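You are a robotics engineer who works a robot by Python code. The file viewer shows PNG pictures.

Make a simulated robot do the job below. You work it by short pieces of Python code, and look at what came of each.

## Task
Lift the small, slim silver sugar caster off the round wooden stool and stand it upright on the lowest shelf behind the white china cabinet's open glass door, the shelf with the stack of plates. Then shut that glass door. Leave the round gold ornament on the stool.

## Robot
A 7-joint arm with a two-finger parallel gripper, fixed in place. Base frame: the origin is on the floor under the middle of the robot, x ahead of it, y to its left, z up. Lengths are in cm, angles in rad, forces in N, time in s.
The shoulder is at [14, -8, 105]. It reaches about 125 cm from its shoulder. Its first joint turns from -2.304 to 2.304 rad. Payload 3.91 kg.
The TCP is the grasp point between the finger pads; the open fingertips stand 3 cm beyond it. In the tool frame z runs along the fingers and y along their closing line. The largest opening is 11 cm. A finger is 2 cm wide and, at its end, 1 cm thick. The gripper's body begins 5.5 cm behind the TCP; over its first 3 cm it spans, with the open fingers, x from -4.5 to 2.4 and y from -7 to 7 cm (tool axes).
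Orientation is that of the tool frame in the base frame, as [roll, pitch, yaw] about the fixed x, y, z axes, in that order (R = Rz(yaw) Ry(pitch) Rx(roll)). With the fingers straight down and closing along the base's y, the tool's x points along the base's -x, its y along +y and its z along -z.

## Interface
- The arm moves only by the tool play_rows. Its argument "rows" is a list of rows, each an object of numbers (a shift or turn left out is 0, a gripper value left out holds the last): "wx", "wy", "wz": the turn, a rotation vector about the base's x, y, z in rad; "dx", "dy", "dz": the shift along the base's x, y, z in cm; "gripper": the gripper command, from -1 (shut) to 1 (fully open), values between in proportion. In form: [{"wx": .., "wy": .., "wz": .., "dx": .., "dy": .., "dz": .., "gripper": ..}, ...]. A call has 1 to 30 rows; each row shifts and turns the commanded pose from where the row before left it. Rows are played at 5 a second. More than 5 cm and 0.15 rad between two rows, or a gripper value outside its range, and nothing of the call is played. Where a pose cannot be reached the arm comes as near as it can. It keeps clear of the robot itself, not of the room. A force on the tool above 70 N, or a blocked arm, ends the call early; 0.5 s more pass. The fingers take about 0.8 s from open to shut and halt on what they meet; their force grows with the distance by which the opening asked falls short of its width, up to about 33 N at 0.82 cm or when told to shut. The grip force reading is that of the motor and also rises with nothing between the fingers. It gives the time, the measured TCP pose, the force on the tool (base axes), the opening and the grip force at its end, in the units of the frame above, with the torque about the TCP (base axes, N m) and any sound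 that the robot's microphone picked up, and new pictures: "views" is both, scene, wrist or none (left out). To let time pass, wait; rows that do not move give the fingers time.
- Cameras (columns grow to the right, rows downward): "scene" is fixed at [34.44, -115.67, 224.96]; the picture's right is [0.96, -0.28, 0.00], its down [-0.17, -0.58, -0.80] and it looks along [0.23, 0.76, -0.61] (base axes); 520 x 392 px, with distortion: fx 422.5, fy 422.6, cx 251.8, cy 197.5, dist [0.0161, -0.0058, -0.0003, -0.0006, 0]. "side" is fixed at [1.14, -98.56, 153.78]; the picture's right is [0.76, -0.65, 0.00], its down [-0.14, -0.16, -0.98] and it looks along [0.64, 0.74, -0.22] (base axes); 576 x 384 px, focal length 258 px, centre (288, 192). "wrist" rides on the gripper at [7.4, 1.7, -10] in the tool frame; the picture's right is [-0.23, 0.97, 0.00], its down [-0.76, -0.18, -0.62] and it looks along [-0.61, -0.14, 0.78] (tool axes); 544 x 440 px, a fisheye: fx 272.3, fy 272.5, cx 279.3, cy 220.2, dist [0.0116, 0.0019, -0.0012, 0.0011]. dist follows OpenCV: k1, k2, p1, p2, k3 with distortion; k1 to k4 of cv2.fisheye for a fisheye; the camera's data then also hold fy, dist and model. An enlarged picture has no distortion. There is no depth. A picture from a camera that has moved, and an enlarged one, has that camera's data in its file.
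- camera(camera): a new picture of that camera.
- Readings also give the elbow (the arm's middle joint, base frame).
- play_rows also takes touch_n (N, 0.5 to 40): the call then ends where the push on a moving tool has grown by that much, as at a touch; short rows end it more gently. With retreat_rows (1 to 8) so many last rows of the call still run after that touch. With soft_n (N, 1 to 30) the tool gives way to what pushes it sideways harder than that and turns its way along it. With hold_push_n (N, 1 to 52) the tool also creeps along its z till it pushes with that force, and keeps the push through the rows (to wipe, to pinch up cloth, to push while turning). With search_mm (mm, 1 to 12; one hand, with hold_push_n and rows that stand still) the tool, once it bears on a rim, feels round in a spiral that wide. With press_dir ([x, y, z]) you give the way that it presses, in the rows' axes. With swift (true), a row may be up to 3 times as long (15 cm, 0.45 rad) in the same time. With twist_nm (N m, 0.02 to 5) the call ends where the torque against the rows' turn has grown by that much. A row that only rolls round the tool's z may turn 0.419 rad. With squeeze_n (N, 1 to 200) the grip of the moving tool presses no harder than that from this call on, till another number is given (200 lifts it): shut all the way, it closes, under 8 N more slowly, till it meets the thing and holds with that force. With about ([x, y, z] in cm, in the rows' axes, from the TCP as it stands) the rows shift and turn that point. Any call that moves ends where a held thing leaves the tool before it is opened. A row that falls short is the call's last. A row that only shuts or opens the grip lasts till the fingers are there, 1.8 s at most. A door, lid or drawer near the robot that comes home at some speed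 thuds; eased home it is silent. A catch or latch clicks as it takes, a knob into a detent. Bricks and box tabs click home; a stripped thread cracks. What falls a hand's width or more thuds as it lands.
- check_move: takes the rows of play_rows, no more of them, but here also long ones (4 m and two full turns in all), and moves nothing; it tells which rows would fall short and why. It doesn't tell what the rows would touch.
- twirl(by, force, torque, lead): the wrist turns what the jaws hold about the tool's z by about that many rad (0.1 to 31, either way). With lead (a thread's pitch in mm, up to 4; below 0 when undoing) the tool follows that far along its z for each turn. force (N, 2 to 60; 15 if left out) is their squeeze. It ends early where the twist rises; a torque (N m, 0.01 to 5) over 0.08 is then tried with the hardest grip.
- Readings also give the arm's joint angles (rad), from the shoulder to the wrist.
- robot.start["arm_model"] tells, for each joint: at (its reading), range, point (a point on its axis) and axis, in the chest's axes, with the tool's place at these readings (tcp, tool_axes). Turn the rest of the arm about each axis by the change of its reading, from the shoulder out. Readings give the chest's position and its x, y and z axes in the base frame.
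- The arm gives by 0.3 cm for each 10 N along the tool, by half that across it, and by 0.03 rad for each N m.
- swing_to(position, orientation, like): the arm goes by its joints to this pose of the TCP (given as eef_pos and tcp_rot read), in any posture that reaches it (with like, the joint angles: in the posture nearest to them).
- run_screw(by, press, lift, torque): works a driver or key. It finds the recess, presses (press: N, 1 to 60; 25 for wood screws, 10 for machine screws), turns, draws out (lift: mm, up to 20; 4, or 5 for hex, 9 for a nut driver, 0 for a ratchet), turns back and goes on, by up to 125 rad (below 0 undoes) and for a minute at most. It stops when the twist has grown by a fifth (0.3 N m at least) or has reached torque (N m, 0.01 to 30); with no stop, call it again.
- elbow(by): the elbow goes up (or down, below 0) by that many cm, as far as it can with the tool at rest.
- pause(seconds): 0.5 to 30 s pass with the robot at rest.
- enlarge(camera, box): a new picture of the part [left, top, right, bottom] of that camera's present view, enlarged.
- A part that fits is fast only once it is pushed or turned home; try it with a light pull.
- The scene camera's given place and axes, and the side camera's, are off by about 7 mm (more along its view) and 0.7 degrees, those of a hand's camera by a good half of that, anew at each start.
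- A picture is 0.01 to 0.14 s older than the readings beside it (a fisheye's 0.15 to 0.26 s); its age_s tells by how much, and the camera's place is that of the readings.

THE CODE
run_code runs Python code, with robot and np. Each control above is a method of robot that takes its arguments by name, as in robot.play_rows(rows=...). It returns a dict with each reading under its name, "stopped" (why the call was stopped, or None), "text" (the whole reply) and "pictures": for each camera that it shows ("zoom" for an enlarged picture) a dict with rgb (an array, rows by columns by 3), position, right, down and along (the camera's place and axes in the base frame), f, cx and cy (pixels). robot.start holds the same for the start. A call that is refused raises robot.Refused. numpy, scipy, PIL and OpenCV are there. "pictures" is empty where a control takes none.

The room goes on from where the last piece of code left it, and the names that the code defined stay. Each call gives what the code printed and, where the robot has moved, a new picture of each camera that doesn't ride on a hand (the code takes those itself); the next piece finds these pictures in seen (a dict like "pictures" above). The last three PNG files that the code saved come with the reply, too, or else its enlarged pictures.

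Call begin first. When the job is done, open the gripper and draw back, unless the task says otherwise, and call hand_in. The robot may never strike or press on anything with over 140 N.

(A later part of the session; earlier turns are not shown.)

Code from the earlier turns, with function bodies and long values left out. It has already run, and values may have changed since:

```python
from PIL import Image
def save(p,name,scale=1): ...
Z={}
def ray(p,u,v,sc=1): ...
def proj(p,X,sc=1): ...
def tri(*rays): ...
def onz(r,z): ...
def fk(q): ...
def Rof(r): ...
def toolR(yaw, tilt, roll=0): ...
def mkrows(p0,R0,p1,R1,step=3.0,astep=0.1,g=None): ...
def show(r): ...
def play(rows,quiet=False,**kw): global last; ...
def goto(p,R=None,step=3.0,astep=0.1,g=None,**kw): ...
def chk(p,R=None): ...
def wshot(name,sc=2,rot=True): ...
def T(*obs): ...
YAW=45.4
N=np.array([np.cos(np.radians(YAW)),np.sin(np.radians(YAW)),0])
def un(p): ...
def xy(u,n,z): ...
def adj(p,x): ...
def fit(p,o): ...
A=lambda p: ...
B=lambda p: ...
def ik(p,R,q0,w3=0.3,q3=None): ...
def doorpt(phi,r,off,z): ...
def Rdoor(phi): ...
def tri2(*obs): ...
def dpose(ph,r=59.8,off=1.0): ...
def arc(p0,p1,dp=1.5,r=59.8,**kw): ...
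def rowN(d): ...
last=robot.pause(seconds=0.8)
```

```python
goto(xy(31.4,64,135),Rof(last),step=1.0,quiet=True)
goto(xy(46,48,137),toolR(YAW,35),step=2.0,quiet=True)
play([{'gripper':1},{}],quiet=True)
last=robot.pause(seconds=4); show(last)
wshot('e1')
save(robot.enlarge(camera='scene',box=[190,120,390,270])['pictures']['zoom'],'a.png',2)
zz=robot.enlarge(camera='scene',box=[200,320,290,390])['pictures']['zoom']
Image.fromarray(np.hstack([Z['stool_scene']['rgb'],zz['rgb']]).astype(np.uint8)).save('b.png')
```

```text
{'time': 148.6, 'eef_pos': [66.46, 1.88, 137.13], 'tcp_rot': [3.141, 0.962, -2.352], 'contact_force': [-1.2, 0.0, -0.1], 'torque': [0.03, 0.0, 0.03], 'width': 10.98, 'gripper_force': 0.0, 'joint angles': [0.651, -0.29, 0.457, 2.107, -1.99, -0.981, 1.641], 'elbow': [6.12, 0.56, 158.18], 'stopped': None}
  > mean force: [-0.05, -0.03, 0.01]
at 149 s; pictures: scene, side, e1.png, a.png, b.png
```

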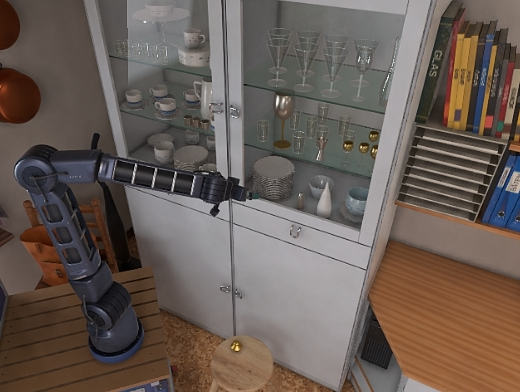

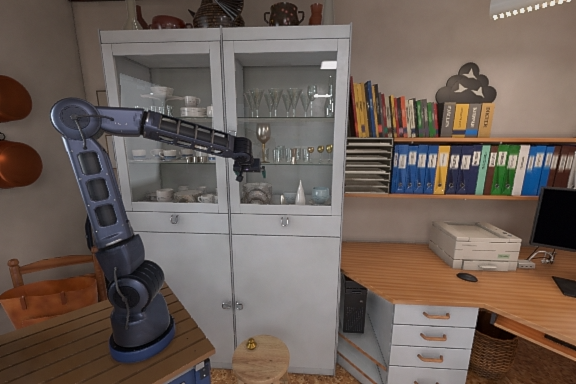

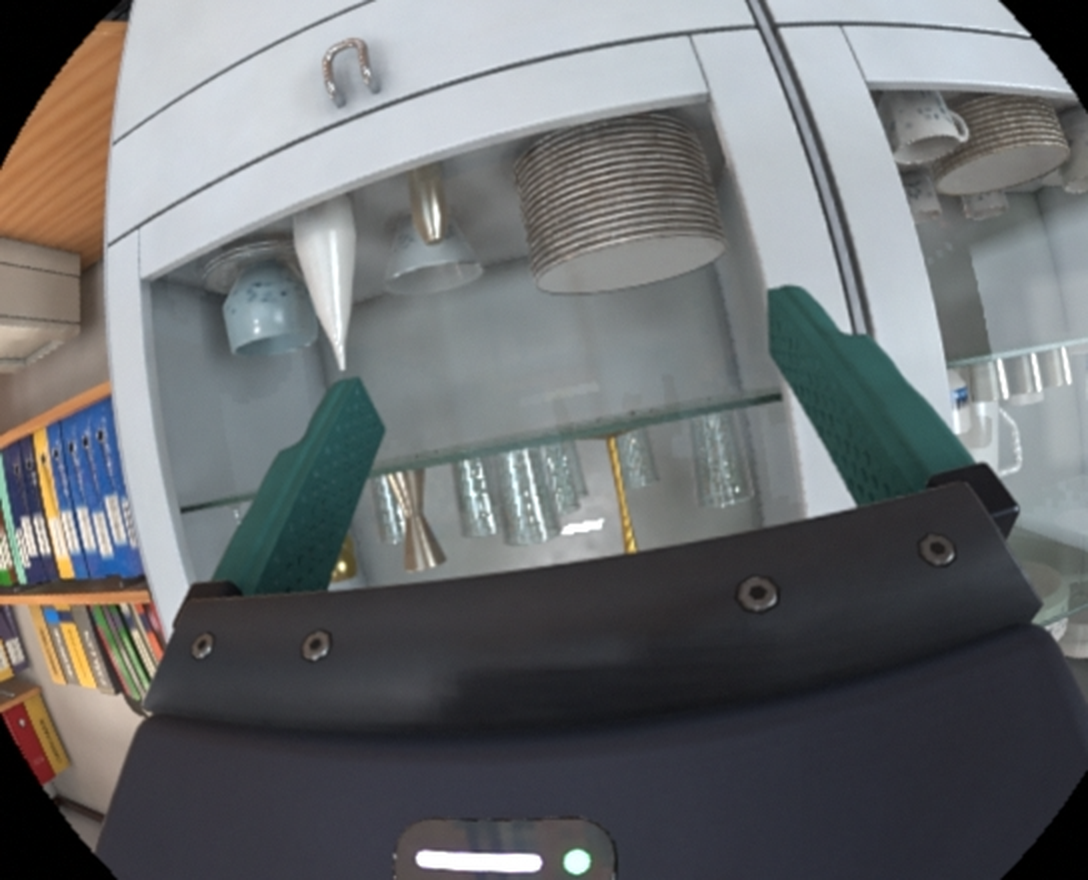

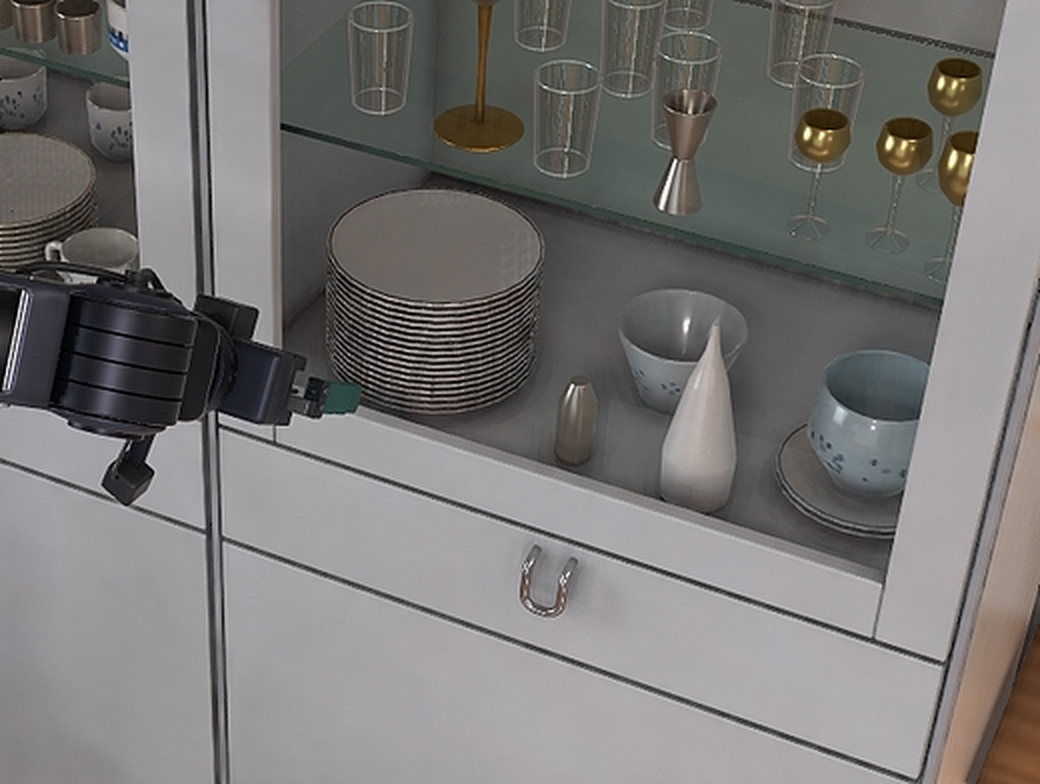

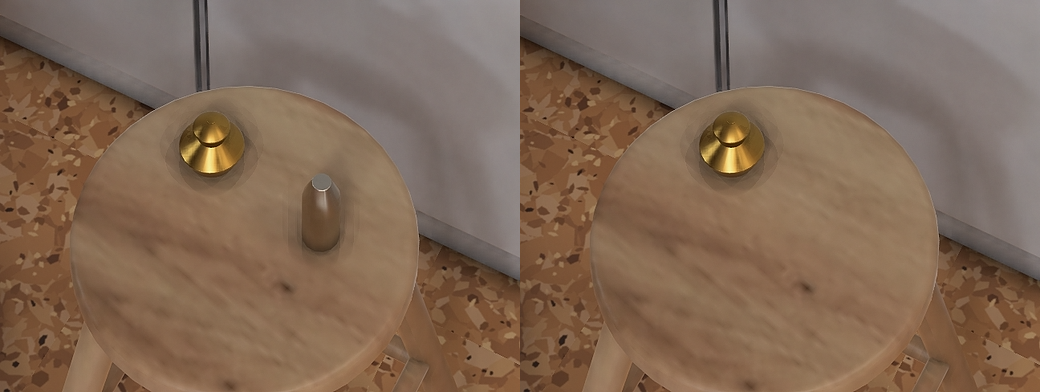

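Request:
hand_in()

```text
Handed in.
```

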